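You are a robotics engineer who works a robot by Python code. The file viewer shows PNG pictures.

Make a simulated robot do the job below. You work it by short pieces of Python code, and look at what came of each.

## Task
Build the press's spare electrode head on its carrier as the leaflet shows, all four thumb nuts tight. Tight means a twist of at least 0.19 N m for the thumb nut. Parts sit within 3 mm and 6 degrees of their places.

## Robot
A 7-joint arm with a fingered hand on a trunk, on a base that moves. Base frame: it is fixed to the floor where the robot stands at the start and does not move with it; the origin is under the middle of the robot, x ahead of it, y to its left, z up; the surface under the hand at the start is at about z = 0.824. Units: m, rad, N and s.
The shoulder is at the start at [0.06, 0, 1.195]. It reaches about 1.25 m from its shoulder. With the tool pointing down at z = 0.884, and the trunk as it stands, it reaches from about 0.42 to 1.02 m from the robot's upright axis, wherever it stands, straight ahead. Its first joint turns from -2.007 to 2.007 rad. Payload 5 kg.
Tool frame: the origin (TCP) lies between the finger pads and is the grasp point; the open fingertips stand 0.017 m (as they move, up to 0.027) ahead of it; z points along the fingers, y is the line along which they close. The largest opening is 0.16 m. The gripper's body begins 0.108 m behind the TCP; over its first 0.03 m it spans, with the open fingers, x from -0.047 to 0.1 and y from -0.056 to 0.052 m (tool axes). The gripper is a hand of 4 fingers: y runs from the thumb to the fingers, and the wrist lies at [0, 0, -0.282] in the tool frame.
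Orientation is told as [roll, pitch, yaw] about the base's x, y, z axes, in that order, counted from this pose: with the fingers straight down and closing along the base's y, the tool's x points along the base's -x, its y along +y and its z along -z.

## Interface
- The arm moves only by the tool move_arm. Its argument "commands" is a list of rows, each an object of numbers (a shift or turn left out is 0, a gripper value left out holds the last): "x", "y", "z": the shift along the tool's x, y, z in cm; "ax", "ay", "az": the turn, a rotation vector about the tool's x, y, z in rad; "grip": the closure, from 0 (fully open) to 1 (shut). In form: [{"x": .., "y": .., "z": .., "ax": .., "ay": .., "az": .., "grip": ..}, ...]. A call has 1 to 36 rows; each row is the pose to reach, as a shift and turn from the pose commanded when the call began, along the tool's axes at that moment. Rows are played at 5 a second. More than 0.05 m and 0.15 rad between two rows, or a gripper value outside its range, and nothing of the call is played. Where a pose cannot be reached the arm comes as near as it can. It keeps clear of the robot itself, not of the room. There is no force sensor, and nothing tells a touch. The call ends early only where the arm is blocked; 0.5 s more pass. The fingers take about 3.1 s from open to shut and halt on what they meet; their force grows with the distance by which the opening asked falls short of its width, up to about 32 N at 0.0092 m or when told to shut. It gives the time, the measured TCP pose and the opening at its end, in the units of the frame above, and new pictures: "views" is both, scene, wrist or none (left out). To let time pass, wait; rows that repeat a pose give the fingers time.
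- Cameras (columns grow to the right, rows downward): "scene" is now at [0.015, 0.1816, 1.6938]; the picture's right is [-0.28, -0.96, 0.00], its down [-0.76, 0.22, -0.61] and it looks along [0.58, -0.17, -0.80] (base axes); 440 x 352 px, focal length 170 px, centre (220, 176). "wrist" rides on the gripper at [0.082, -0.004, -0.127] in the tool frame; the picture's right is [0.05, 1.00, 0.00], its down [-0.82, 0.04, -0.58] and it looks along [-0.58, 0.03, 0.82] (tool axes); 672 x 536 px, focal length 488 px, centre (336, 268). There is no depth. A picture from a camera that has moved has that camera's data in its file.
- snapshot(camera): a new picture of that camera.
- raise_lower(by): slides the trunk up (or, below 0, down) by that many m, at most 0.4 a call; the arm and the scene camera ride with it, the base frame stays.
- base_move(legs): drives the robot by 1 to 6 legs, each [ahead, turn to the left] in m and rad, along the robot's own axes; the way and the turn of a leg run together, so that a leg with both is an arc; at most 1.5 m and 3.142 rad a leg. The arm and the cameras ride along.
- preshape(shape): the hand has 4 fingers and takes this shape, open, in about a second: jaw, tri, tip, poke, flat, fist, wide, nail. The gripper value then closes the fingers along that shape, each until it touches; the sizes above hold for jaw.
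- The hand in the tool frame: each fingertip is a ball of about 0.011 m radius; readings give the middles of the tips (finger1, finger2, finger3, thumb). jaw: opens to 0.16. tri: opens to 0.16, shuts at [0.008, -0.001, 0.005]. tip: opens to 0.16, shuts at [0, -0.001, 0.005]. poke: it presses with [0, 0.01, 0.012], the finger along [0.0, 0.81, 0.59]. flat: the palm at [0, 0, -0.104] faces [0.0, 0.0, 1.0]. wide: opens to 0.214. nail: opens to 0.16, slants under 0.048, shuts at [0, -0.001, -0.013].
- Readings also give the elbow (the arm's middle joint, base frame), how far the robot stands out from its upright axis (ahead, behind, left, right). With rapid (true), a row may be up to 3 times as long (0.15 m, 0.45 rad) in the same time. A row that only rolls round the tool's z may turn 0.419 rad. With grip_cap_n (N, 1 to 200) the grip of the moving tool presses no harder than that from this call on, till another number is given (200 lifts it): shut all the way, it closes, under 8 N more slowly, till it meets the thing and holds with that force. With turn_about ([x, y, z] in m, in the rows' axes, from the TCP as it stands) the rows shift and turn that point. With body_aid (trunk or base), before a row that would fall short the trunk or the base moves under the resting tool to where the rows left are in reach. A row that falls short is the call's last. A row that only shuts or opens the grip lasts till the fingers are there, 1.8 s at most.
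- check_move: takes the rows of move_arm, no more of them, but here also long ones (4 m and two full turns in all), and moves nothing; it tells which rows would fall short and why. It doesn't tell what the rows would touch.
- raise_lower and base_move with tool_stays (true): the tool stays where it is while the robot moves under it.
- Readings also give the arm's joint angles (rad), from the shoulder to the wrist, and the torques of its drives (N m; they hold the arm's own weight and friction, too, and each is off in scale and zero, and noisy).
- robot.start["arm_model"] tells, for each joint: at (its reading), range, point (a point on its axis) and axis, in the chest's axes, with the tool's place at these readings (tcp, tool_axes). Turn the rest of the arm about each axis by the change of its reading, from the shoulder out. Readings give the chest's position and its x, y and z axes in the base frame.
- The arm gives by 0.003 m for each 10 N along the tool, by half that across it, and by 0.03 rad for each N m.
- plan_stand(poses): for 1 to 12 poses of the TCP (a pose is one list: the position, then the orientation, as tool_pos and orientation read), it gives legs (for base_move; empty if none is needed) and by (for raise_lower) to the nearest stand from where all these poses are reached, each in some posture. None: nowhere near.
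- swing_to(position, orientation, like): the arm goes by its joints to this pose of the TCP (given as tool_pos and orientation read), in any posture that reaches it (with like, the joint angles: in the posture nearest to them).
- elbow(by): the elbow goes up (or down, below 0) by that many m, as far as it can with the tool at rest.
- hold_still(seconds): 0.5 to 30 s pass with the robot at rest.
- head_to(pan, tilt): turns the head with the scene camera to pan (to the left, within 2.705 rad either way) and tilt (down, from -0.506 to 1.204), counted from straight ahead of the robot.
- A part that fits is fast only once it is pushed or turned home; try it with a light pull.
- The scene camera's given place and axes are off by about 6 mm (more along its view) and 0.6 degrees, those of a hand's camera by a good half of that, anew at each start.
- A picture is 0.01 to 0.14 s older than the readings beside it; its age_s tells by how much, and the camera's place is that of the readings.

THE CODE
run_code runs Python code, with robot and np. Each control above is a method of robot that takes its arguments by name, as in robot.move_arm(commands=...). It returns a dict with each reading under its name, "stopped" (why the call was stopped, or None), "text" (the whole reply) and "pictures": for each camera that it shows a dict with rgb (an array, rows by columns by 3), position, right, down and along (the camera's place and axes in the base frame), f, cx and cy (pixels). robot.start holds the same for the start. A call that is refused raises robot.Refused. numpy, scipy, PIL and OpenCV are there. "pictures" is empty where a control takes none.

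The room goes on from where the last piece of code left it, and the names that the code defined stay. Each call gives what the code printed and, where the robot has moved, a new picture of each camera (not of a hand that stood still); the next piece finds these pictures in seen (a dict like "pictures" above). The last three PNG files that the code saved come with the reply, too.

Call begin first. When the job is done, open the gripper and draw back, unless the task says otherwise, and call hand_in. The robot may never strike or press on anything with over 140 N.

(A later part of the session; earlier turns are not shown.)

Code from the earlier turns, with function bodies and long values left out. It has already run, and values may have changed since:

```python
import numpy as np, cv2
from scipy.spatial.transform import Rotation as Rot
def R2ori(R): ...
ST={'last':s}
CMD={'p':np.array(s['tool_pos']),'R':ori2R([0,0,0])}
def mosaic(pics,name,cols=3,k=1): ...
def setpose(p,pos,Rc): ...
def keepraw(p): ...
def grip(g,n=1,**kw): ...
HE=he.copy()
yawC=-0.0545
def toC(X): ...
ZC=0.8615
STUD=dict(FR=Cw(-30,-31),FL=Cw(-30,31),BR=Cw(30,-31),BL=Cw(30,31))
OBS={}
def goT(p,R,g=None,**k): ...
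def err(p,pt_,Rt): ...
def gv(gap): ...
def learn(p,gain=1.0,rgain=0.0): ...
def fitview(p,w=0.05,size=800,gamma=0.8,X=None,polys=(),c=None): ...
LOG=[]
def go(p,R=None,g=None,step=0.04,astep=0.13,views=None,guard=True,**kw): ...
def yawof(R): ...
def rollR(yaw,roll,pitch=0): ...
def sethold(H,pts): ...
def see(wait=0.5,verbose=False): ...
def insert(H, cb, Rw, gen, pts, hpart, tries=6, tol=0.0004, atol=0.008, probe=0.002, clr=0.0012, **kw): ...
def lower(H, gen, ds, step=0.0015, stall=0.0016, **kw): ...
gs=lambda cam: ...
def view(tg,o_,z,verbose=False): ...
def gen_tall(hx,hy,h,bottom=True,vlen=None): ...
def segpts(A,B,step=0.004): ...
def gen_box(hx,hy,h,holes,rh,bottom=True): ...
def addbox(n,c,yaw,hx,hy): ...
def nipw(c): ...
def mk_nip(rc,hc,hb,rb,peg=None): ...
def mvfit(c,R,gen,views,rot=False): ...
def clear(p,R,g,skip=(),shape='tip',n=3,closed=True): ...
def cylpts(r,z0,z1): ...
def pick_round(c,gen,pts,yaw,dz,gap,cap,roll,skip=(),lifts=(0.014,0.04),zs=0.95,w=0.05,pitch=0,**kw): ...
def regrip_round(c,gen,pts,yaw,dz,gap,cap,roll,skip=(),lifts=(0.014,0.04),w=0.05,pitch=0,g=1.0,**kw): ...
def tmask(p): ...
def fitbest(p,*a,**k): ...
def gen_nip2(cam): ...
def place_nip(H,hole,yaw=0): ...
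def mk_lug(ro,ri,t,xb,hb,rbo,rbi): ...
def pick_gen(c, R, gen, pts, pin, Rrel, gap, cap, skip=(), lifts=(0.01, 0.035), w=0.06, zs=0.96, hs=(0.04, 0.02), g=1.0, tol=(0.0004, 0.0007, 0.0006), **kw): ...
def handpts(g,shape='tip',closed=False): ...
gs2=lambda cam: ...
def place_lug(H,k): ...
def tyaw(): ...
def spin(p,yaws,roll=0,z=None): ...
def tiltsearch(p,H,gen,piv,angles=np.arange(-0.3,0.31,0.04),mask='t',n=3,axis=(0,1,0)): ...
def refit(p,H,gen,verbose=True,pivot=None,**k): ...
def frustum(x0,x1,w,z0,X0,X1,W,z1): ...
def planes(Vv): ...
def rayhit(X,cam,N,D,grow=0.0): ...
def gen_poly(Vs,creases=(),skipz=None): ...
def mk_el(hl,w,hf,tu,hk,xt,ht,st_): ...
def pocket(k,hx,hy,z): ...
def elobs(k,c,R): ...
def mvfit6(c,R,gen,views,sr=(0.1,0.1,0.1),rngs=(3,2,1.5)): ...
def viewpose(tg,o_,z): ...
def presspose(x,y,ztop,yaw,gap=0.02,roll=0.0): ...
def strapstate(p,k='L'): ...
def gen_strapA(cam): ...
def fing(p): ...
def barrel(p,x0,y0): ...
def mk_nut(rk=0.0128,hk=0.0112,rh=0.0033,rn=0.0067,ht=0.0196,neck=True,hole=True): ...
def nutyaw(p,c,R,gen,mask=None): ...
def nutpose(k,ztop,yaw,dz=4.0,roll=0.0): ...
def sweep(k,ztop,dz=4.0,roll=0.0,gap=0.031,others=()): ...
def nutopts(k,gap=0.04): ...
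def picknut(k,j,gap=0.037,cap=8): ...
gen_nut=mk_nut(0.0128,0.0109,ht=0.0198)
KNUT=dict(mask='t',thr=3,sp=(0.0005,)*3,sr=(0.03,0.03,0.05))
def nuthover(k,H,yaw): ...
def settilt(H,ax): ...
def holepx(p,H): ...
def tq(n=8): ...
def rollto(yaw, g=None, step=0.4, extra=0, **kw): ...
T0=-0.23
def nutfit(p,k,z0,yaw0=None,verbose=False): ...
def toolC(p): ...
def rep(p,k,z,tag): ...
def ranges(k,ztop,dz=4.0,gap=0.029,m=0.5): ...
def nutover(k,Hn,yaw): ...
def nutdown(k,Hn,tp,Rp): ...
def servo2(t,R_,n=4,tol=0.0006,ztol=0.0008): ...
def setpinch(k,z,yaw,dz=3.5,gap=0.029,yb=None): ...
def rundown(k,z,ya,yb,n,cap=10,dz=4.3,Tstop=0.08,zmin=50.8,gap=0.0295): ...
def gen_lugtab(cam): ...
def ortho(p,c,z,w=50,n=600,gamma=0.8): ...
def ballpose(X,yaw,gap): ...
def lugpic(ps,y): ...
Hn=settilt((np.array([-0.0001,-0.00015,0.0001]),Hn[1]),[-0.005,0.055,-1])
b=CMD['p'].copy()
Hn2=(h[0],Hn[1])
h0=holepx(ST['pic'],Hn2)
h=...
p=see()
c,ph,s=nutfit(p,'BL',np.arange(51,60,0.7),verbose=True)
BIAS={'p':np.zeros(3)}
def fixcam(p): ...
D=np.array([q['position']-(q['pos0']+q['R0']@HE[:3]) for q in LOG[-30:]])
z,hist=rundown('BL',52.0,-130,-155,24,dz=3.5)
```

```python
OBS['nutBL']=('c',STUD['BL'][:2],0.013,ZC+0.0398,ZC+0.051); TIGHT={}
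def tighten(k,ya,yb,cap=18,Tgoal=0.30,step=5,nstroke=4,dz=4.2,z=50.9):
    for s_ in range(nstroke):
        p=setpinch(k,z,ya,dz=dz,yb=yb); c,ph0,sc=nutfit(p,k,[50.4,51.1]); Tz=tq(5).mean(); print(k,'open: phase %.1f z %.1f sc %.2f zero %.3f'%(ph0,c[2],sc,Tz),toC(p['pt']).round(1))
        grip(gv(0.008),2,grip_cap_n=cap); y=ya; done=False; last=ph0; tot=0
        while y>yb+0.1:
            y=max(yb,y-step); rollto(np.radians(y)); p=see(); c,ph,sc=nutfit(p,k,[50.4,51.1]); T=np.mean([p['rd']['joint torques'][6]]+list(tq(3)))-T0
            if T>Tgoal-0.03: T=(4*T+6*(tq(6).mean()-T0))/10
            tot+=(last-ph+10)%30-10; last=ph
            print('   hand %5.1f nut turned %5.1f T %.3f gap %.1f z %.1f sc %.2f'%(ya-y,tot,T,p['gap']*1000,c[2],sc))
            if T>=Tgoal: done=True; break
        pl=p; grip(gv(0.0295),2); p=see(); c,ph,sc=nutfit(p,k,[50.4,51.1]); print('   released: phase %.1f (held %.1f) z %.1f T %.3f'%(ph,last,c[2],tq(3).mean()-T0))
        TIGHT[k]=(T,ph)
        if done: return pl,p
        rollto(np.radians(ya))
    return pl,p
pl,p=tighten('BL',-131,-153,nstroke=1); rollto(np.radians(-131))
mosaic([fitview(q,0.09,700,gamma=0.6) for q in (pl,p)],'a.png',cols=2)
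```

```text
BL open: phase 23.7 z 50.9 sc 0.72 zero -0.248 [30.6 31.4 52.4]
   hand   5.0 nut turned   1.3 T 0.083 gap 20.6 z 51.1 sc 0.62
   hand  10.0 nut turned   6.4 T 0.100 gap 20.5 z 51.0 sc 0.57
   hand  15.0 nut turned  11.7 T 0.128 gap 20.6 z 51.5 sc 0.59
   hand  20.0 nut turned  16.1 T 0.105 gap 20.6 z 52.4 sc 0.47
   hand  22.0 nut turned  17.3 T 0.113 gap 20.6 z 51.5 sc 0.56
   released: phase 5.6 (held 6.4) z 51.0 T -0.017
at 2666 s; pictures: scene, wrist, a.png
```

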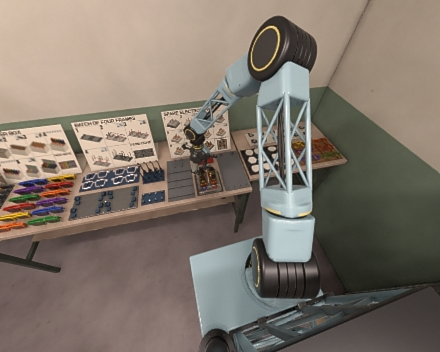

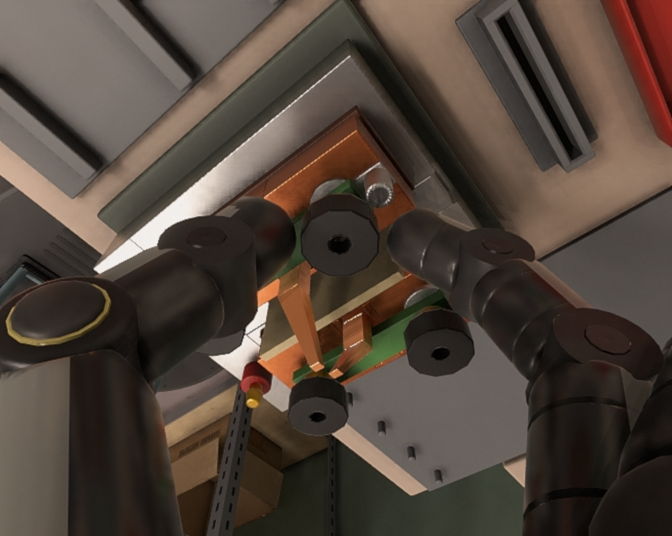

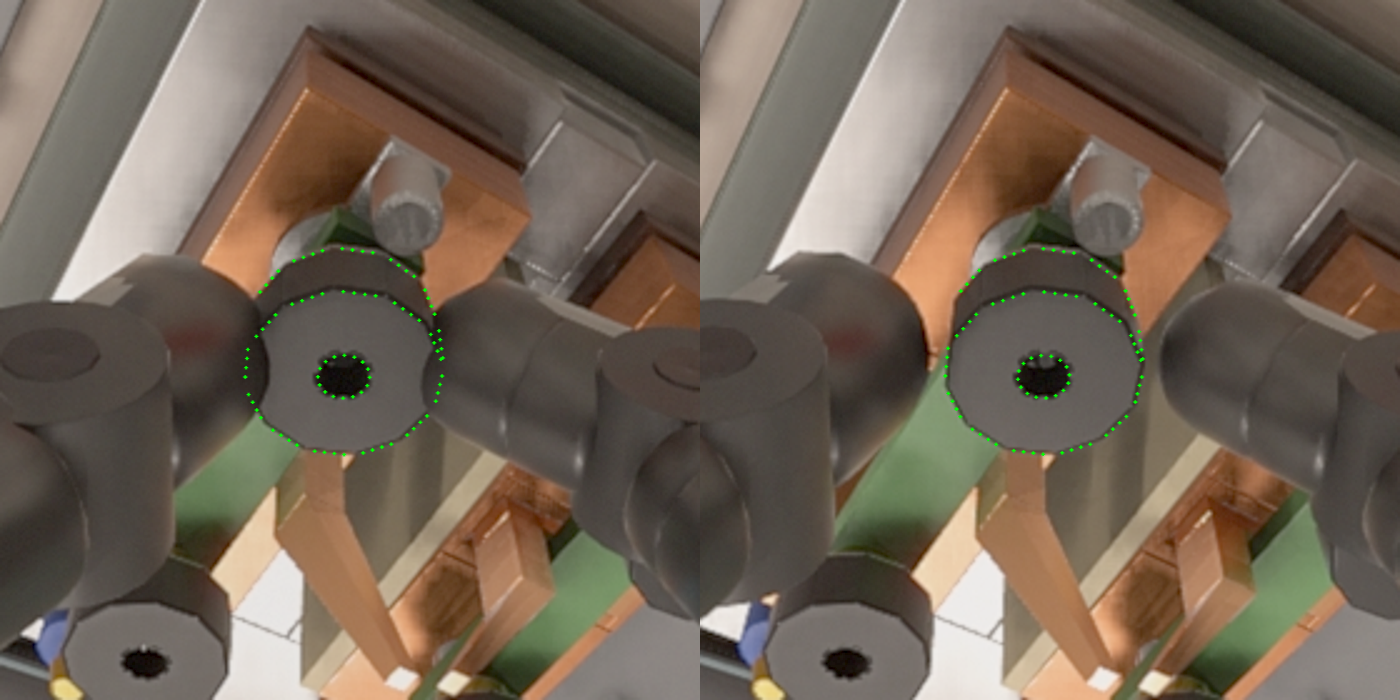

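```python
pl,p=tighten('BL',-131,-153,nstroke=6,step=7.4,cap=20)
mosaic([fitview(q,0.09,700,gamma=0.6) for q in (pl,p)],'a.png',cols=2)
```

```text
BL open: phase 6.6 z 51.0 sc 0.72 zero -0.250 [30.2 31.  51. ]
   hand   7.4 nut turned   0.3 T 0.035 gap 21.9 z 50.9 sc 0.59
   hand  14.8 nut turned   0.3 T 0.090 gap 21.6 z 51.1 sc 0.56
   hand  22.0 nut turned   5.6 T 0.113 gap 21.4 z 51.5 sc 0.57
   released: phase 1.5 (held 1.0) z 50.7 T -0.013
BL open: phase 1.1 z 50.7 sc 0.68 zero -0.246 [29.6 30.7 51. ]
   hand   7.4 nut turned  -0.3 T 0.075 gap 22.6 z 50.8 sc 0.67
   hand  14.8 nut turned   0.1 T 0.105 gap 22.2 z 51.2 sc 0.63
   hand  22.0 nut turned   0.6 T 0.098 gap 21.7 z 51.5 sc 0.58
   released: phase 1.2 (held 0.6) z 50.9 T -0.003
BL open: phase 0.8 z 51.0 sc 0.72 zero -0.224 [29.8 30.7 51.7]
   hand   7.4 nut turned  -0.4 T 0.100 gap 22.8 z 50.8 sc 0.66
   hand  14.8 nut turned   0.6 T 0.148 gap 22.3 z 51.1 sc 0.61
   hand  22.0 nut turned   0.5 T 0.072 gap 21.3 z 51.6 sc 0.57
   released: phase 1.3 (held 0.3) z 51.0 T -0.020
BL open: phase 0.5 z 51.0 sc 0.70 zero -0.234 [29.7 31.1 51.5]
   hand   7.4 nut turned   0.6 T 0.095 gap 23.1 z 51.2 sc 0.67
   hand  14.8 nut turned   0.7 T 0.118 gap 22.3 z 51.0 sc 0.64
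   hand  22.0 nut turned   1.1 T 0.058 gap 21.8 z 51.3 sc 0.59
   released: phase 0.1 (held 29.4) z 50.7 T 0.000
BL open: phase 29.6 z 51.1 sc 0.69 zero -0.230 [29.8 31.  51.6]
   hand   7.4 nut turned   0.3 T 0.140 gap 22.5 z 51.1 sc 0.68
   hand  14.8 nut turned   0.5 T 0.113 gap 21.8 z 51.1 sc 0.60
   hand  22.0 nut turned   1.7 T 0.065 gap 21.9 z 51.3 sc 0.58
   released: phase 28.9 (held 27.9) z 51.2 T -0.013
BL open: phase 28.3 z 51.0 sc 0.67 zero -0.240 [29.5 30.5 51.8]
   hand   7.4 nut turned   0.5 T 0.158 gap 22.4 z 51.0 sc 0.65
   hand  14.8 nut turned   5.9 T 0.140 gap 22.3 z 51.2 sc 0.65
   hand  22.0 nut turned   6.1 T 0.148 gap 21.8 z 51.8 sc 0.61
   released: phase 22.6 (held 22.2) z 51.4 T -0.017
at 2769 s; pictures: scene, wrist, a.png
```

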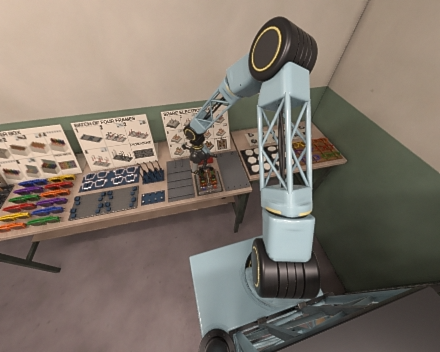

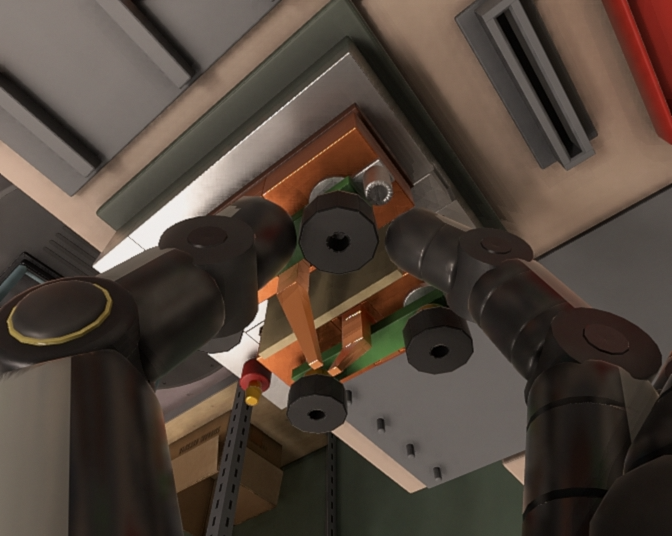

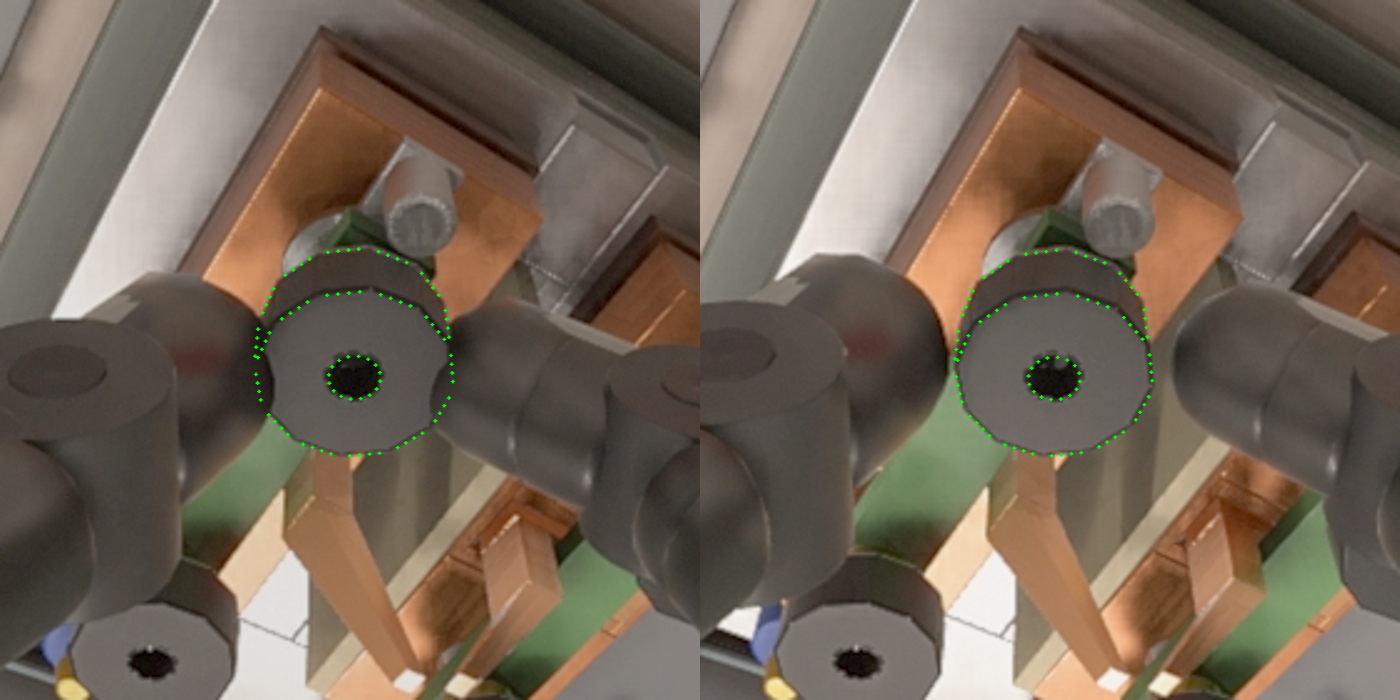

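```python
for q in LOG[-36:]:
    t_=q['tips']; print('yaw %.0f gap %.1f d %.1f'%(toolC(q)[1],q['gap']*1000,np.linalg.norm(t_[1]-t_[3])*1000),'finger',(t_[1]*1000).round(1),'thumb',(t_[3]*1000).round(1),'idle',(t_[[0,2],1]*1000).round(0),'tool',toC(q['pt']).round(1),q['rd']['joint torques'][4:])
```

```text
yaw -136 gap 20.6 d 40.3 finger [ 0.1 18.7  4.8] thumb [  0.  -21.6   3.4] idle [95. 96.] tool [30.  31.6 51.5] [-0.56, -0.05, -0.16]
yaw -141 gap 20.5 d 40.3 finger [ 0.1 18.7  4.8] thumb [  0.  -21.6   3.4] idle [94. 95.] tool [30.1 31.5 51.1] [-0.62, 0.45, -0.16]
yaw -146 gap 20.6 d 40.3 finger [ 0.1 18.7  4.8] thumb [  0.  -21.6   3.4] idle [94. 95.] tool [30.  31.4 51. ] [-0.73, 0.65, -0.08]
yaw -151 gap 20.6 d 40.3 finger [ 0.1 18.7  4.8] thumb [  0.  -21.6   3.4] idle [94. 95.] tool [27.5 31.3 49.7] [-0.64, 0.53, -0.14]
yaw -153 gap 20.6 d 40.3 finger [ 0.1 18.7  4.8] thumb [  0.  -21.6   3.4] idle [94. 95.] tool [30.3 31.7 51.1] [-0.46, 0.23, -0.14]
yaw -153 gap 30.3 d 52.4 finger [ 0.2 25.6  6.1] thumb [  0.2 -26.7   3.6] idle [124. 124.] tool [30.3 31.6 50.9] [-0.49, 0.02, -0.2]
yaw -131 gap 30.4 d 52.4 finger [ 0.2 25.6  6.1] thumb [  0.2 -26.7   3.6] idle [124. 123.] tool [30.2 31.  51. ] [-0.48, 0.01, -0.22]
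yaw -138 gap 21.9 d 42.7 finger [-0.1 20.3  4.7] thumb [ -0.2 -22.4   4.1] idle [108.  95.] tool [29.6 31.1 50.3] [-0.73, -0.27, -0.21]
yaw -146 gap 21.6 d 40.8 finger [-0.2 18.7  5.3] thumb [  0.1 -22.1   3.4] idle [108.  95.] tool [29.8 31.3 50.4] [-0.62, 0.06, -0.12]
yaw -153 gap 21.4 d 40.8 finger [-0.2 18.7  5.3] thumb [  0.1 -22.1   3.4] idle [108.  95.] tool [29.9 31.3 51. ] [-0.62, -0.04, -0.13]
yaw -153 gap 30.4 d 51.7 finger [ 0.  24.6  5.7] thumb [  0.8 -27.    3.5] idle [122. 125.] tool [29.9 31.1 51.3] [-0.46, 0.06, -0.26]
yaw -131 gap 30.2 d 51.7 finger [ 0.  24.6  5.7] thumb [  0.8 -27.    3.5] idle [122. 124.] tool [29.6 30.7 51. ] [-0.45, 0.02, -0.2]
yaw -138 gap 22.6 d 44.1 finger [ 0.1 20.6  6. ] thumb [  0.5 -23.4   3.1] idle [95. 94.] tool [29.  30.5 50.6] [-0.54, -0.46, -0.19]
yaw -146 gap 22.2 d 42.3 finger [ 0.1 18.9  5. ] thumb [  0.5 -23.4   3.1] idle [95. 94.] tool [28.9 30.4 50.7] [-0.72, -1.2, -0.14]
yaw -153 gap 21.7 d 41.2 finger [ 0.1 18.9  5. ] thumb [ -0.1 -22.3   3.5] idle [95. 94.] tool [30.2 31.2 51.3] [-0.42, 0.09, -0.18]
yaw -153 gap 29.8 d 51.2 finger [-0.1 24.3  5.7] thumb [  0.5 -26.9   4.4] idle [123. 124.] tool [30.1 31.3 51.7] [-0.49, 0.03, -0.25]
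yaw -131 gap 29.8 d 51.2 finger [-0.1 24.3  5.7] thumb [  0.5 -26.9   4.4] idle [125. 124.] tool [29.8 30.7 51.7] [-0.46, 0.02, -0.19]
yaw -138 gap 22.8 d 44.1 finger [ 0.7 20.7  5. ] thumb [  0.6 -23.4   3.4] idle [99. 94.] tool [29.1 30.8 50.5] [-0.83, -0.97, -0.13]
yaw -146 gap 22.3 d 41.3 finger [ 0.4 18.8  5.1] thumb [ -0.3 -22.5   4. ] idle [96. 94.] tool [28.5 30.6 50.6] [-0.88, -1.23, -0.05]
yaw -153 gap 21.3 d 40.9 finger [ 0.4 18.8  5.1] thumb [  0.2 -22.1   3.2] idle [96. 94.] tool [29.1 31.3 51.3] [-0.69, -0.64, -0.17]
yaw -153 gap 30.1 d 52.6 finger [-0.2 25.1  5.9] thumb [ -0.2 -27.5   4.3] idle [124. 124.] tool [29.9 31.4 51.8] [-0.47, 0.03, -0.24]
yaw -131 gap 29.7 d 52.6 finger [-0.2 25.1  5.9] thumb [ -0.2 -27.5   4.3] idle [124. 124.] tool [29.7 31.1 51.5] [-0.42, 0.0, -0.17]
yaw -138 gap 23.1 d 41.9 finger [-0.7 18.9  4.7] thumb [  0.4 -23.    3.2] idle [93. 96.] tool [29.2 30.9 51. ] [-0.56, -0.49, -0.14]
yaw -146 gap 22.3 d 41.9 finger [-0.5 18.9  4.9] thumb [  0.4 -23.    3.2] idle [93. 96.] tool [28.4 30.3 50.6] [-0.63, -0.96, -0.1]
yaw -153 gap 21.8 d 41.9 finger [-0.5 18.9  4.9] thumb [  0.4 -23.    3.2] idle [93. 96.] tool [29.3 30.6 51.3] [-0.58, -0.69, -0.17]
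yaw -153 gap 30.7 d 51.9 finger [ 0.8 24.6  6.5] thumb [  0.2 -27.2   4.2] idle [124. 126.] tool [30.  30.7 51.7] [-0.45, 0.02, -0.25]
yaw -131 gap 30.7 d 51.9 finger [ 0.8 24.6  6.5] thumb [  0.2 -27.2   4.2] idle [124. 124.] tool [29.8 31.  51.6] [-0.43, -0.04, -0.23]
yaw -138 gap 22.5 d 42.2 finger [-0.1 19.9  5.7] thumb [ -0.4 -22.3   3.9] idle [95. 94.] tool [29.4 31.  51. ] [-0.93, -0.7, -0.09]
yaw -146 gap 21.8 d 40.5 finger [ 1.2 18.6  4.8] thumb [ -0.2 -21.9   4.4] idle [95. 94.] tool [28.4 30.4 51. ] [-1.01, -1.01, -0.14]
yaw -153 gap 21.9 d 40.0 finger [ 1.2 18.6  4.8] thumb [ -0.2 -21.3   3. ] idle [95. 94.] tool [29.  30.9 51.2] [-0.69, -0.5, -0.15]
yaw -153 gap 30.9 d 51.7 finger [ 0.2 24.8  6.3] thumb [ -0.1 -26.8   3.1] idle [124. 125.] tool [29.6 31.2 51.8] [-0.48, 0.02, -0.22]
yaw -131 gap 30.9 d 51.7 finger [ 0.2 24.8  6.3] thumb [ -0.1 -26.8   3.1] idle [124. 125.] tool [29.5 30.5 51.8] [-0.45, -0.03, -0.22]
yaw -138 gap 22.4 d 42.1 finger [-0.7 19.7  4.5] thumb [ -0.2 -22.4   3.7] idle [94. 95.] tool [28.9 30.4 51. ] [-0.81, -1.32, -0.06]
yaw -146 gap 22.3 d 42.1 finger [-0.7 19.7  4.5] thumb [ -0.2 -22.4   3.7] idle [94. 96.] tool [28.6 30.4 51.1] [-0.91, -1.3, -0.08]
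yaw -152 gap 21.8 d 41.4 finger [-0.7 19.7  4.5] thumb [  0.  -21.7   4.1] idle [94. 96.] tool [27.9 30.8 51.3] [-1.01, -1.94, -0.06]
yaw -153 gap 29.6 d 51.8 finger [ 0.7 24.2  6. ] thumb [ -0.3 -27.6   4. ] idle [124. 124.] tool [30.8 30.9 51.3] [-0.45, 0.03, -0.28]
at 2769 s; pictures: none, as the robot has not moved
```

```python
def tighten(k,ya,yb,cap=30,Tgoal=0.30,step=5,nstroke=4,dz=4.2,z=50.9,g=1.0,wait=1.5,detail=False):
    for s_ in range(nstroke):
        p=setpinch(k,z,ya,dz=dz,yb=yb); c,ph0,sc=nutfit(p,k,[50.4,51.1]); print(k,'open: phase %.1f z %.1f sc %.2f'%(ph0,c[2],sc),toC(p['pt']).round(1),p['rd']['joint torques'])
        grip(g,2,grip_cap_n=cap); p=see(wait); y=ya; done=False; last=ph0; tot=0; print('   shut',p['gap'],(p['tips'][[1,3]]*1000).round(1).tolist(),p['rd']['joint torques'])
        while y>yb+0.1:
            y=max(yb,y-step); r=rollto(np.radians(y)); p=see(); Ts=np.array([r['joint torques'][6],p['rd']['joint torques'][6]]+list(tq(2)))-T0; T=Ts.mean(); c,ph,sc=nutfit(p,k,[50.4,51.1])
            if T>Tgoal-0.03: T=(4*T+6*(tq(6).mean()-T0))/10
            tot+=(last-ph+10)%30-10; last=ph
            print('   hand %5.1f nut %5.1f T %.3f gap %.1f sc %.2f'%(ya-y,tot,T,p['gap']*1000,sc),*((Ts.round(2),toC(p['pt']).round(1),p['rd']['joint torques'][4:6]) if detail else ()))
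            if T>=Tgoal: done=True; break
        pl=p; grip(gv(0.0295),3); p=see(); c,ph,sc=nutfit(p,k,[50.4,51.1]); print('   released: phase %.1f (held %.1f) z %.1f T %.3f gap %.1f'%(ph,last,c[2],tq(3).mean()-T0,p['gap']*1000))
        TIGHT[k]=(T,ph); rollto(np.radians(ya))
        if done: break
    return pl,p
pl,p=tighten('BL',-131,-153,nstroke=1,step=5.5,cap=30,detail=True)
mosaic([fitview(q,0.09,700,gamma=0.6) for q in (pl,p)],'a.png',cols=2)
```

```text
BL open: phase 23.6 z 50.6 sc 0.75 [29.5 30.9 51.7] [-0.82, -39.47, 7.39, -7.56, -0.49, 0.02, -0.2]
   shut 0.021 [[0.4, 19.8, 5.7], [0.6, -22.0, 3.0]] [-0.49, -41.1, 7.51, -8.65, -0.46, 0.0, -0.11]
   hand   5.5 nut   5.5 T 0.110 gap 21.0 sc 0.62 [-0.01  0.13  0.15  0.17] [29.3 31.1 50.9] [-0.48, -0.24]
   hand  11.0 nut  10.5 T 0.138 gap 21.0 sc 0.55 [0.11 0.15 0.12 0.17] [29.4 31.2 50.8] [-0.54, -0.23]
   hand  16.5 nut  16.8 T 0.150 gap 21.0 sc 0.60 [0.1  0.14 0.18 0.18] [29.9 31.3 51.3] [-0.74, -0.51]
   hand  22.0 nut  21.9 T 0.173 gap 21.0 sc 0.57 [0.12 0.17 0.2  0.2 ] [29.6 31.4 51.2] [-0.91, -0.36]
   released: phase 2.1 (held 1.7) z 50.6 T -0.013 gap 29.8
at 2785 s; pictures: scene, wrist, a.png
```

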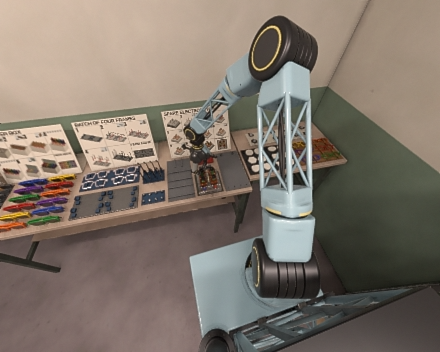

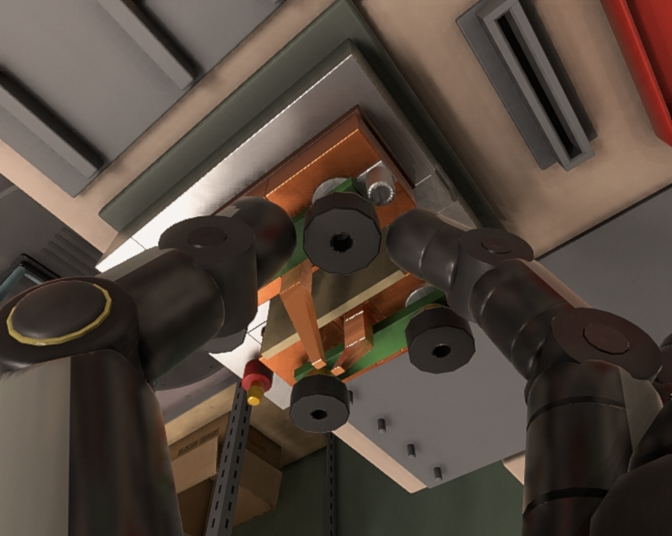

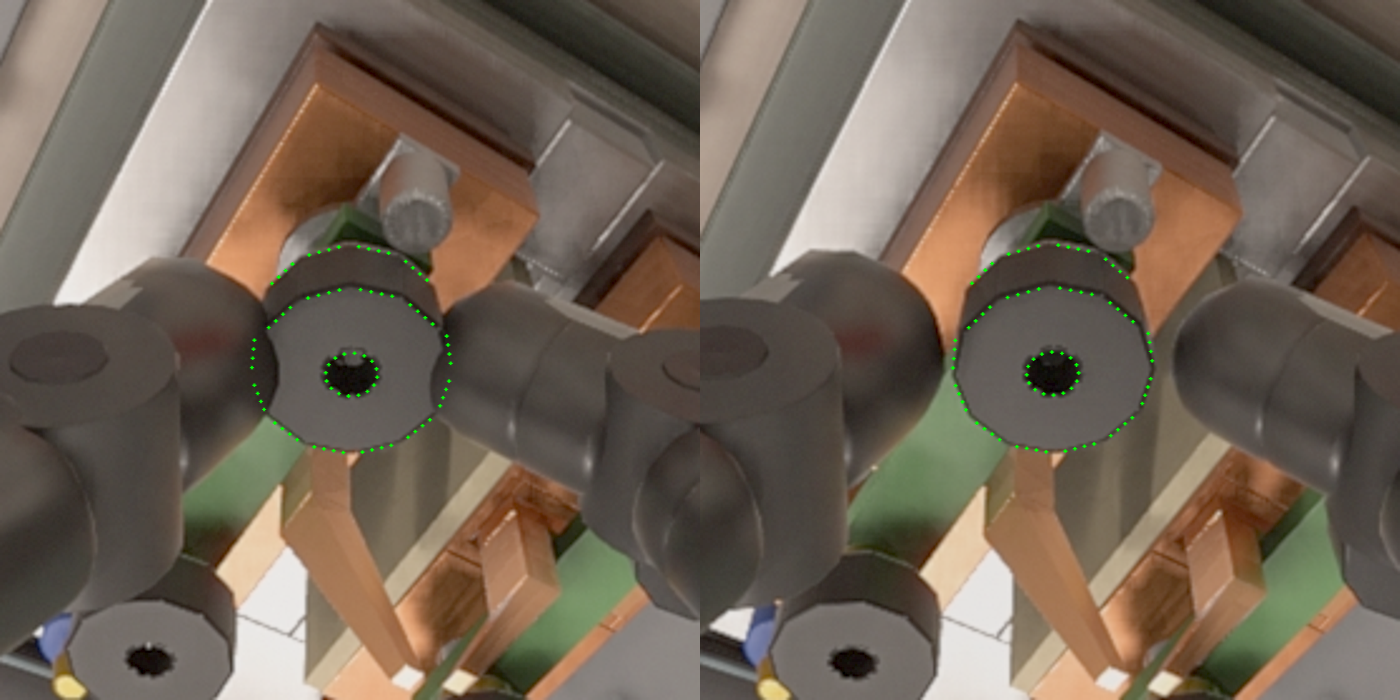

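```python
def tighten(k,ya,yb,cap=30,Tgoal=0.28,step=5,nstroke=4,dz=4.2,z=50.9,g=1.0,wait=1.5,detail=False):
    for s_ in range(nstroke):
        p=setpinch(k,z,ya,dz=dz,yb=yb); c,ph0,sc=nutfit(p,k,[50.4,51.1]); print(k,'open: phase %.1f z %.1f sc %.2f'%(ph0,c[2],sc),toC(p['pt']).round(1),'zero %.3f'%(tq(3).mean()-T0))
        grip(g,2,grip_cap_n=cap); p=see(wait); y=ya; done=False; last=ph0; tot=0
        while y>yb+0.1:
            y=max(yb,y-step); r=rollto(np.radians(y)); p=see(1.0); Ts=np.array(tq(4))-T0; T=Ts.mean(); c,ph,sc=nutfit(p,k,[50.4,51.1])
            if T>Tgoal-0.02: T=(4*T+6*(tq(6).mean()-T0))/10
            tot+=(last-ph+10)%30-10; last=ph
            print('   hand %5.1f nut %5.1f T %.3f gap %.1f sc %.2f'%(ya-y,tot,T,p['gap']*1000,sc),*((Ts.round(2),toC(p['pt']).round(1),p['rd']['joint torques'][4:6]) if detail else ()))
            if T>=Tgoal: done=True; break
        pl=p; grip(gv(0.0295),3); p=see(); c,ph,sc=nutfit(p,k,[50.4,51.1]); print('   released: phase %.1f (held %.1f) z %.1f T %.3f gap %.1f'%(ph,last,c[2],tq(3).mean()-T0,p['gap']*1000))
        TIGHT[k]=(T,ph); rollto(np.radians(ya))
        if done: break
    return pl,p
pl,p=tighten('BL',-131,-153,nstroke=4,step=7.4,cap=32,detail=True)
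mosaic([fitview(q,0.09,700,gamma=0.6) for q in (pl,p)],'a.png',cols=2)
```

```text
BL open: phase 2.0 z 51.1 sc 0.64 [30.  30.6 51.7] zero -0.010
   hand   7.4 nut  -0.0 T 0.148 gap 21.5 sc 0.65 [0.12 0.14 0.15 0.18] [29.7 31.1 50.5] [-0.29, -0.14]
   hand  14.8 nut   4.8 T 0.190 gap 21.6 sc 0.55 [0.18 0.2  0.18 0.2 ] [29.9 31.3 50.6] [-0.59, 0.46]
   hand  22.0 nut  11.1 T 0.245 gap 21.6 sc 0.57 [0.26 0.24 0.24 0.24] [30.  31.3 51.1] [-0.62, 0.45]
   released: phase 22.4 (held 20.9) z 51.4 T -0.020 gap 28.7
BL open: phase 22.4 z 50.7 sc 0.74 [29.5 30.5 51.6] zero 0.003
   hand   7.4 nut   0.5 T 0.050 gap 20.6 sc 0.60 [0.01 0.07 0.06 0.06] [28.5 30.2 50.5] [-1.02, -0.68]
   hand  14.8 nut   0.6 T 0.095 gap 20.3 sc 0.58 [0.1  0.09 0.11 0.08] [28.8 30.1 50.6] [-0.93, -0.49]
   hand  22.0 nut   1.6 T 0.235 gap 20.3 sc 0.57 [0.25 0.22 0.21 0.26] [29.5 30.7 51. ] [-0.49, -0.05]
   released: phase 21.4 (held 20.8) z 51.2 T -0.040 gap 30.2
BL open: phase 22.6 z 50.6 sc 0.69 [30.1 31.4 52.2] zero 0.007
   hand   7.4 nut   1.1 T 0.000 gap 20.1 sc 0.61 [ 0.03  0.03 -0.03 -0.03] [29.9 31.3 51.1] [-0.7, -0.36]
   hand  14.8 nut   1.5 T 0.100 gap 20.3 sc 0.56 [0.06 0.12 0.14 0.08] [30.  31.4 51.2] [-0.38, 0.12]
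   hand  22.0 nut   3.1 T 0.200 gap 20.2 sc 0.59 [0.21 0.23 0.19 0.17] [30.5 31.7 51.6] [-0.2, -0.27]
   released: phase 20.9 (held 19.5) z 51.1 T 0.007 gap 31.1
BL open: phase 21.7 z 50.6 sc 0.69 [30.3 31.2 51.5] zero 0.003
   hand   7.4 nut  -0.2 T -0.005 gap 22.3 sc 0.57 [-0.02  0.03 -0.01 -0.02] [29.7 30.8 50.8] [-0.53, -0.52]
   hand  14.8 nut   0.4 T 0.080 gap 21.6 sc 0.55 [0.07 0.09 0.08 0.08] [30.4 30.8 50.5] [-0.39, 0.09]
   hand  22.0 nut   1.0 T 0.243 gap 21.6 sc 0.57 [0.21 0.24 0.26 0.26] [30.4 31.  51.4] [-0.04, 0.28]
   released: phase 20.8 (held 20.7) z 51.0 T -0.007 gap 30.2
at 2870 s; pictures: scene, wrist, a.png
```

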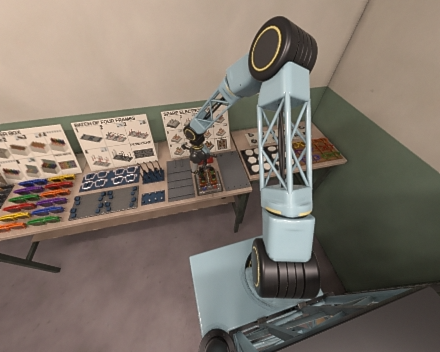

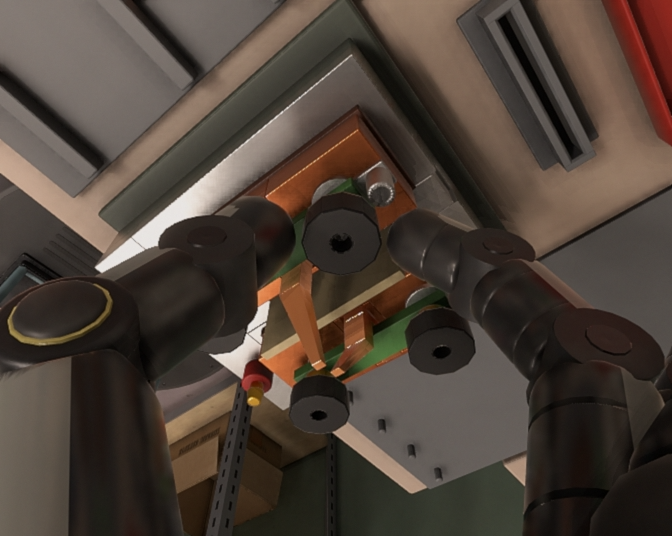

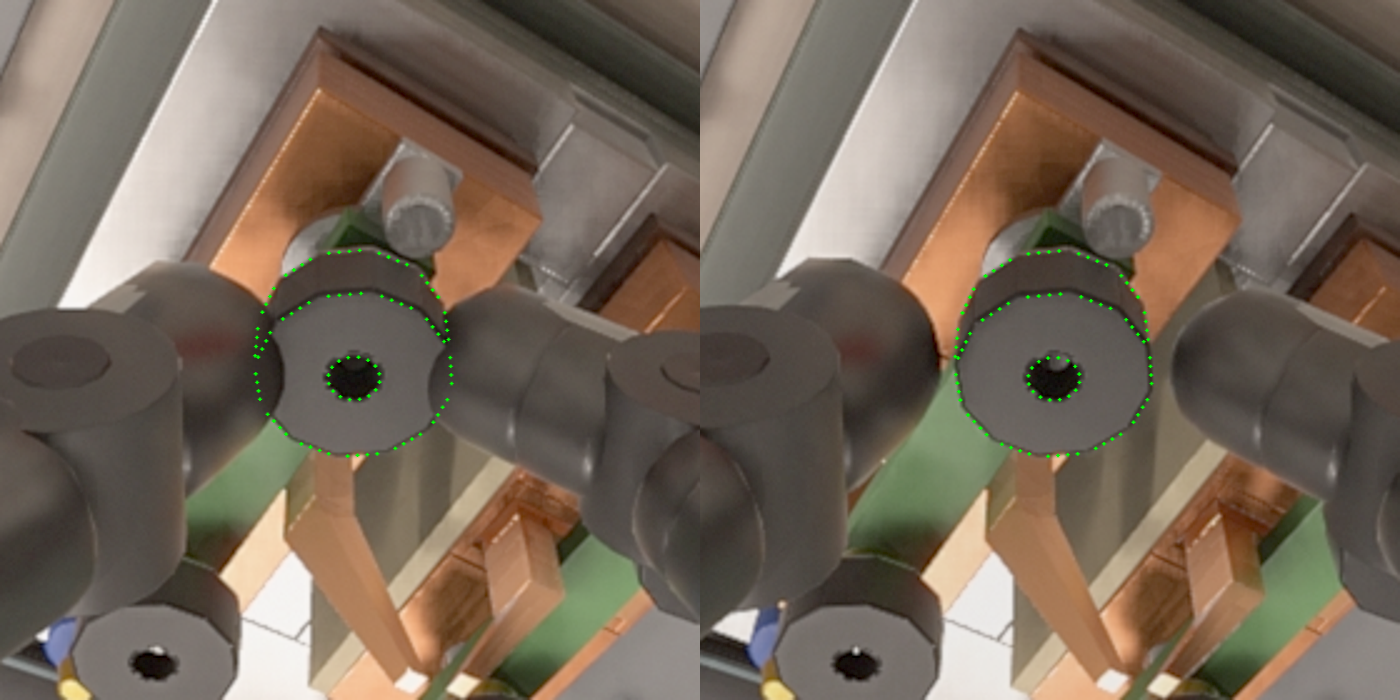

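```python
def lvlpose(k,yaw,zc=47.8,roll=-0.05):
    R=rollR(yawC+np.radians(yaw),roll); return STUD[k]+[0,0,zc/1e3]-R@[0,-0.0003,0.0046],R
def lvlrange(k,zc=47.8):
    out=[]
    for d in range(-175,96,5):
        t,R=lvlpose(k,d,zc); a=clear(t,R,0.0295,skip=('stud'+k,'nut'+k),n=1,closed=False)[0]; b=clear(t,R,0.02,skip=('stud'+k,'nut'+k),n=1,closed=True)[0]
        if min(a,b)[0]>0.5: out.append('%d:%.1f'%(d,min(a,b)[0]))
    return ' '.join(out)
for k in STUD: print(k,lvlrange(k))
def tighten2(k,ya,yb,cap=32,Tgoal=0.28,step=4,zc=47.8,detail=True):
    for y in (yb,ya):
        t,R_=lvlpose(k,y,zc); cl=clear(t,R_,0.0295,skip=('stud'+k,'nut'+k),n=1,closed=False)[0]; assert cl[0]>0.8,(y,cl)
    goT(t,R_,step=0.004,astep=0.12); p=servo2(t,R_); c,ph0,sc=nutfit(p,k,[50.4,51.1]); print(k,'open: phase %.1f rel %.1f z %.1f sc %.2f'%(ph0,(ph0-ya)%30,c[2],sc),(err(p,t,R_)[0]*1000).round(1),'zero %.3f'%(tq(3).mean()-T0))
    grip(1.0,2,grip_cap_n=cap); p=see(1.5); y=ya; last=ph0; tot=0; Tm=0; print('   shut',p['gap'],(p['tips'][[1,3]]*1000).round(1).tolist(),'T %.2f'%(p['rd']['joint torques'][6]-T0))
    while y>yb+0.1:
        y=max(yb,y-step); goT(*lvlpose(k,y,zc)); p=see(1.0); Ts=np.array(tq(4))-T0; T=Ts.mean(); c,ph,sc=nutfit(p,k,[50.4,51.1])
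        if T>Tgoal-0.04: T=(4*T+6*(tq(6).mean()-T0))/10
        tot+=(last-ph+10)%30-10; last=ph; Tm=max(T,Tm)
        print('   hand %5.1f nut %5.1f rel %4.1f T %.3f gap %.1f sc %.2f'%(ya-y,tot,(ph-y)%30,T,p['gap']*1000,sc),*((Ts.round(2),toC(p['pt']).round(1),p['rd']['joint torques'][4:6]) if detail else ()))
        if T>=Tgoal: break
    pl=p; grip(gv(0.0295),3); p=see(); c,ph,sc=nutfit(p,k,[50.4,51.1]); print('   released: phase %.1f (held %.1f) z %.1f T %.3f gap %.1f'%(ph,last,c[2],tq(3).mean()-T0,p['gap']*1000))
    TIGHT[k]=(Tm,ph); return pl,p,Tm,ph
go(CMD['p']+[0,0,0.002],step=0.002)
pl,p,Tm,ph=tighten2('BL',-118,-150)
mosaic([fitview(q,0.09,700,gamma=0.6) for q in (pl,p)],'a.png',cols=2)
```

```text
FR -150:0.8 -145:2.7 -140:4.7 -135:6.5 -130:6.3 -125:6.0 -120:5.7 -115:5.5 -110:5.4 -105:3.9 -100:2.6 -95:1.8 -90:0.6 20:0.6 25:1.8 30:3.4 35:5.1 40:6.2 45:5.5 50:4.9 55:4.2 60:3.7 65:3.4 70:3.1 75:3.0 80:2.2
FL -85:1.8 -80:2.6 -75:3.9 -70:5.4 -65:5.5 -60:5.7 -55:6.0 -50:6.4 -45:6.5 -40:4.7 -35:2.7 -30:0.8
BR -65:0.6 -60:1.2 -55:1.9 -50:2.7 -45:3.6 -40:4.6 -35:4.7 -30:3.0 -25:1.6
BL -155:1.6 -150:3.0 -145:4.7 -140:4.8 -135:3.8 -130:2.9 -125:2.1 -120:1.4 -115:0.8 35:2.3 40:3.8 45:2.7 50:1.7 55:0.8
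BL open: phase 19.8 rel 17.8 z 50.5 sc 0.58 [-0.1  0.4 -0.4] zero -0.020
   shut 0.0204 [[0.0, 19.1, 5.9], [0.0, -21.0, 3.2]] T 0.16
   hand   4.0 nut   0.2 rel 21.6 T 0.228 gap 20.4 sc 0.66 [0.23 0.23 0.23 0.22] [29.2 31.6 50.9] [-0.56, -0.11]
   hand   8.0 nut   9.4 rel 16.4 T 0.262 gap 20.4 sc 0.57 [0.3  0.26 0.27 0.29] [28.8 31.4 50.4] [-0.96, -0.01]
   hand  12.0 nut   8.9 rel 20.9 T 0.266 gap 20.4 sc 0.69 [0.28 0.27 0.27 0.24] [29.3 31.7 50.8] [-0.95, -0.45]
   hand  16.0 nut  14.7 rel 19.1 T 0.287 gap 20.4 sc 0.78 [0.31 0.27 0.32 0.29] [29.8 31.8 51. ] [-0.86, -0.61]
   released: phase 7.4 (held 5.1) z 50.8 T 0.017 gap 29.3
at 2905 s; pictures: scene, wrist, a.png
```

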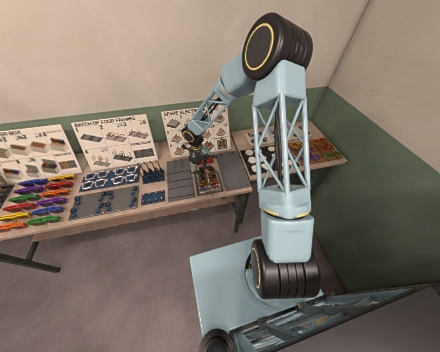

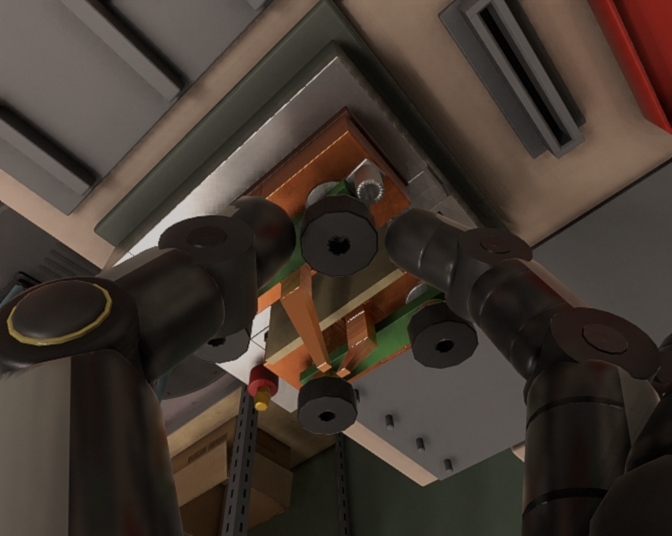

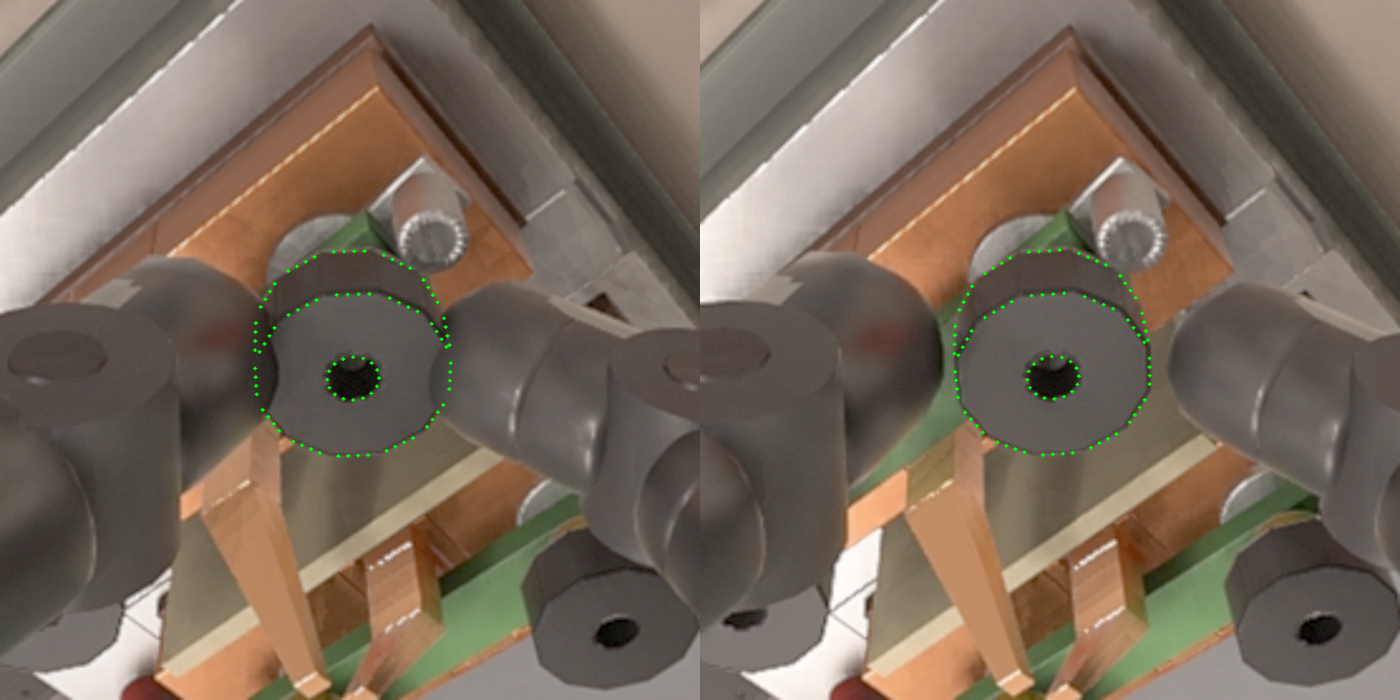

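```python
def tonut(k,ya):
    go(CMD['p']+[0,0,0.025],step=0.006); go(np.r_[CMD['p'][:2],0.975],step=0.02)
    t,R_=lvlpose(k,ya); y0=R2ori(CMD['R'])[2]; q7=ST['last']['joint angles'][6]
    if y0-(-1.15-q7)>np.pi: y0-=2*np.pi
    y=yawC+np.radians(ya)
    if abs(y-y0)>2.5: go(np.r_[(CMD['p'][:2]+t[:2])/2,0.975],rollR((y+y0)/2,-0.05))
    goT(np.r_[t[:2],0.975],R_,g=gv(0.032)); goT(t+[0,0,0.03],R_,step=0.015); p=see(); learn(p,1,1); goT(t+[0,0,0.015],R_,step=0.006); p=servo2(t+[0,0,0.015],R_)
    return nutfit(p,k,[50.4,51.1],verbose=True)[1]
def tightenall(k,ymax,ymin,ph,n=5,step=7):
    for i in range(n):
        ya=ymax-((ymax-(ph-16))%30)
        if ya-ymin<16: ya=ymax
        pl,p,Tm,ph=tighten2(k,ya,ymin,step=step,Tgoal=0.275,detail=False)
        if Tm>=0.275: break
    return pl,p
ph=tonut('FR',70); pl,p=tightenall('FR',75,31,ph)
mosaic([fitview(q,0.09,700,gamma=0.6) for q in (pl,p)],'a.png',cols=2)
```

```text
nut FR top [-29.81 -30.65  50.6 ] axis [0.    0.049] phase 22.5 score 0.56
FR open: phase 20.9 rel 14.4 z 50.9 sc 0.48 [-0.  -0.3  0.3] zero 0.000
   shut 0.021 [[0.2, 18.9, 4.8], [0.1, -21.8, 3.6]] T 0.08
   hand   7.0 nut   5.5 rel 15.9 T 0.143 gap 21.0 sc 0.75
   hand  14.0 nut  12.7 rel 15.8 T 0.160 gap 21.0 sc 0.80
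   hand  21.0 nut  18.0 rel 17.4 T 0.150 gap 20.7 sc 0.73
   hand  28.0 nut  26.5 rel 15.9 T 0.153 gap 20.8 sc 0.73
   hand  35.0 nut  32.4 rel 17.0 T 0.220 gap 20.7 sc 0.74
   hand  35.5 nut  33.6 rel 16.4 T 0.210 gap 20.7 sc 0.82
   released: phase 19.0 (held 17.4) z 50.7 T 0.003 gap 29.7
FR open: phase 18.6 rel 15.6 z 50.7 sc 0.57 [-0.3 -0.3 -0.2] zero -0.007
   shut 0.0217 [[-0.2, 18.6, 6.2], [0.6, -22.8, 3.1]] T -0.07
   hand   7.0 nut   0.5 rel 22.1 T -0.012 gap 21.0 sc 0.73
   hand  14.0 nut   1.5 rel 28.1 T 0.050 gap 20.5 sc 0.78
   hand  21.0 nut   1.8 rel  4.8 T 0.140 gap 20.5 sc 0.73
   hand  28.0 nut   6.3 rel  7.3 T 0.182 gap 20.4 sc 0.73
   hand  32.0 nut  11.8 rel  5.7 T 0.220 gap 20.4 sc 0.74
   released: phase 8.6 (held 6.7) z 50.6 T 0.003 gap 29.3
FR open: phase 10.3 rel 17.8 z 50.6 sc 0.66 [0.  0.2 0. ] zero -0.003
   shut 0.02 [[0.3, 18.5, 5.9], [0.1, -22.8, 4.2]] T -0.13
   hand   7.0 nut   2.0 rel 22.8 T 0.040 gap 19.3 sc 0.77
   hand  14.0 nut   1.4 rel  0.3 T 0.050 gap 19.2 sc 0.71
   hand  21.0 nut   2.9 rel  5.8 T 0.203 gap 18.9 sc 0.71
   hand  21.6 nut   4.0 rel  5.3 T 0.228 gap 18.9 sc 0.75
   released: phase 7.4 (held 6.3) z 50.7 T -0.007 gap 29.4
FR open: phase 10.2 rel 18.8 z 50.5 sc 0.68 [-0.4  0.  -0.5] zero -0.023
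   shut 0.0225 [[0.6, 18.9, 6.5], [-0.1, -23.4, 3.6]] T -0.07
   hand   7.0 nut   0.5 rel 25.3 T -0.015 gap 22.1 sc 0.75
   hand  14.0 nut   1.5 rel  1.4 T 0.058 gap 21.8 sc 0.78
   hand  20.4 nut   3.5 rel  5.7 T 0.205 gap 21.7 sc 0.70
   released: phase 8.4 (held 6.7) z 50.7 T 0.007 gap 30.5
FR open: phase 9.8 rel 17.4 z 50.5 sc 0.67 [-0.4  0.1 -0.1] zero -0.010
   shut 0.0224 [[-0.2, 18.6, 4.8], [0.6, -23.0, 3.2]] T -0.10
   hand   7.0 nut  -0.0 rel 24.5 T -0.020 gap 22.1 sc 0.73
   hand  14.0 nut   1.9 rel 29.5 T 0.070 gap 21.6 sc 0.72
   hand  21.0 nut   3.2 rel  5.3 T 0.182 gap 21.6 sc 0.66
   hand  21.4 nut   2.7 rel  6.2 T 0.198 gap 21.3 sc 0.72
   released: phase 8.1 (held 7.2) z 50.6 T -0.040 gap 28.8
at 3055 s; pictures: scene, wrist, a.png
```

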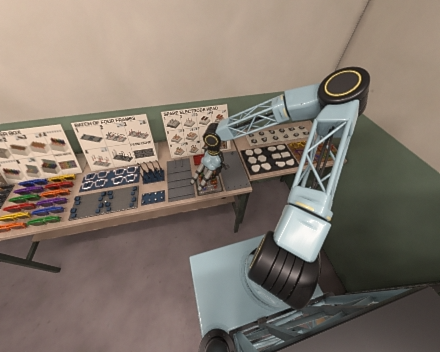

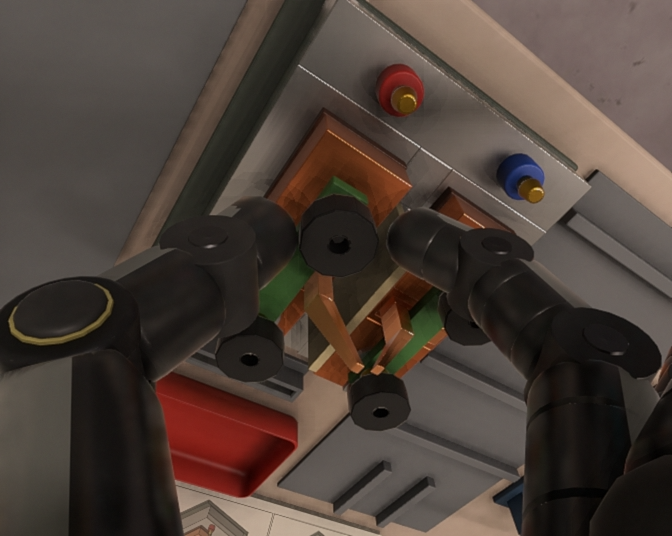

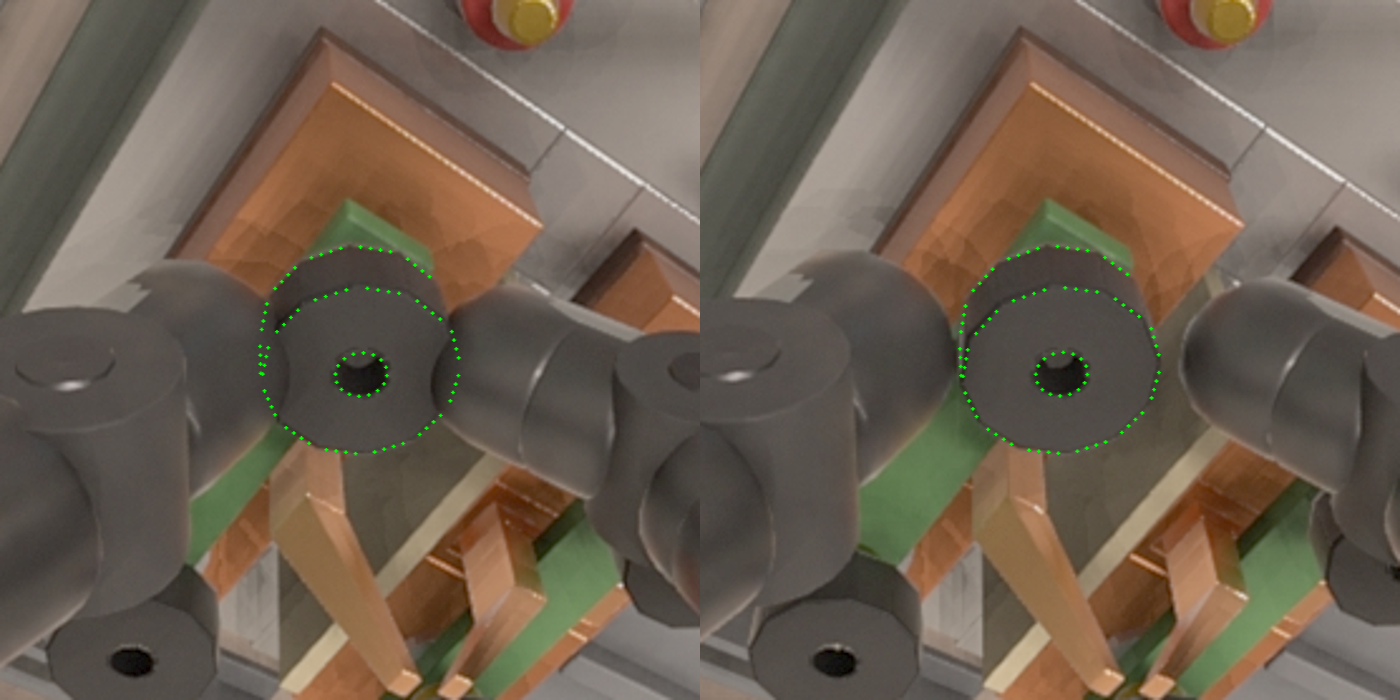

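```python
pl,p,Tm,ph=tighten2('FR',72,31,step=5,Tgoal=0.275,detail=False)
mosaic([fitview(q,0.09,700,gamma=0.6) for q in (pl,p)],'a.png',cols=2)
```

```text
FR open: phase 7.6 rel 25.6 z 51.0 sc 0.55 [ 0.4 -0.2 -0.2] zero 0.013
   shut 0.019 [[-0.4, 18.0, 6.1], [-0.6, -22.4, 3.6]] T 0.02
   hand   5.0 nut   7.0 rel 23.6 T 0.202 gap 19.0 sc 0.50
   hand  10.0 nut   5.8 rel 29.8 T 0.255 gap 19.0 sc 0.66
   hand  15.0 nut   9.9 rel  0.7 T 0.266 gap 19.0 sc 0.74
   hand  20.0 nut  14.7 rel  0.9 T 0.258 gap 19.0 sc 0.76
   hand  25.0 nut  19.5 rel  1.2 T 0.267 gap 19.0 sc 0.76
   hand  30.0 nut  24.5 rel  1.1 T 0.290 gap 19.0 sc 0.74
   released: phase 13.5 (held 13.1) z 50.6 T 0.007 gap 31.3
at 3104 s; pictures: scene, wrist, a.png
```

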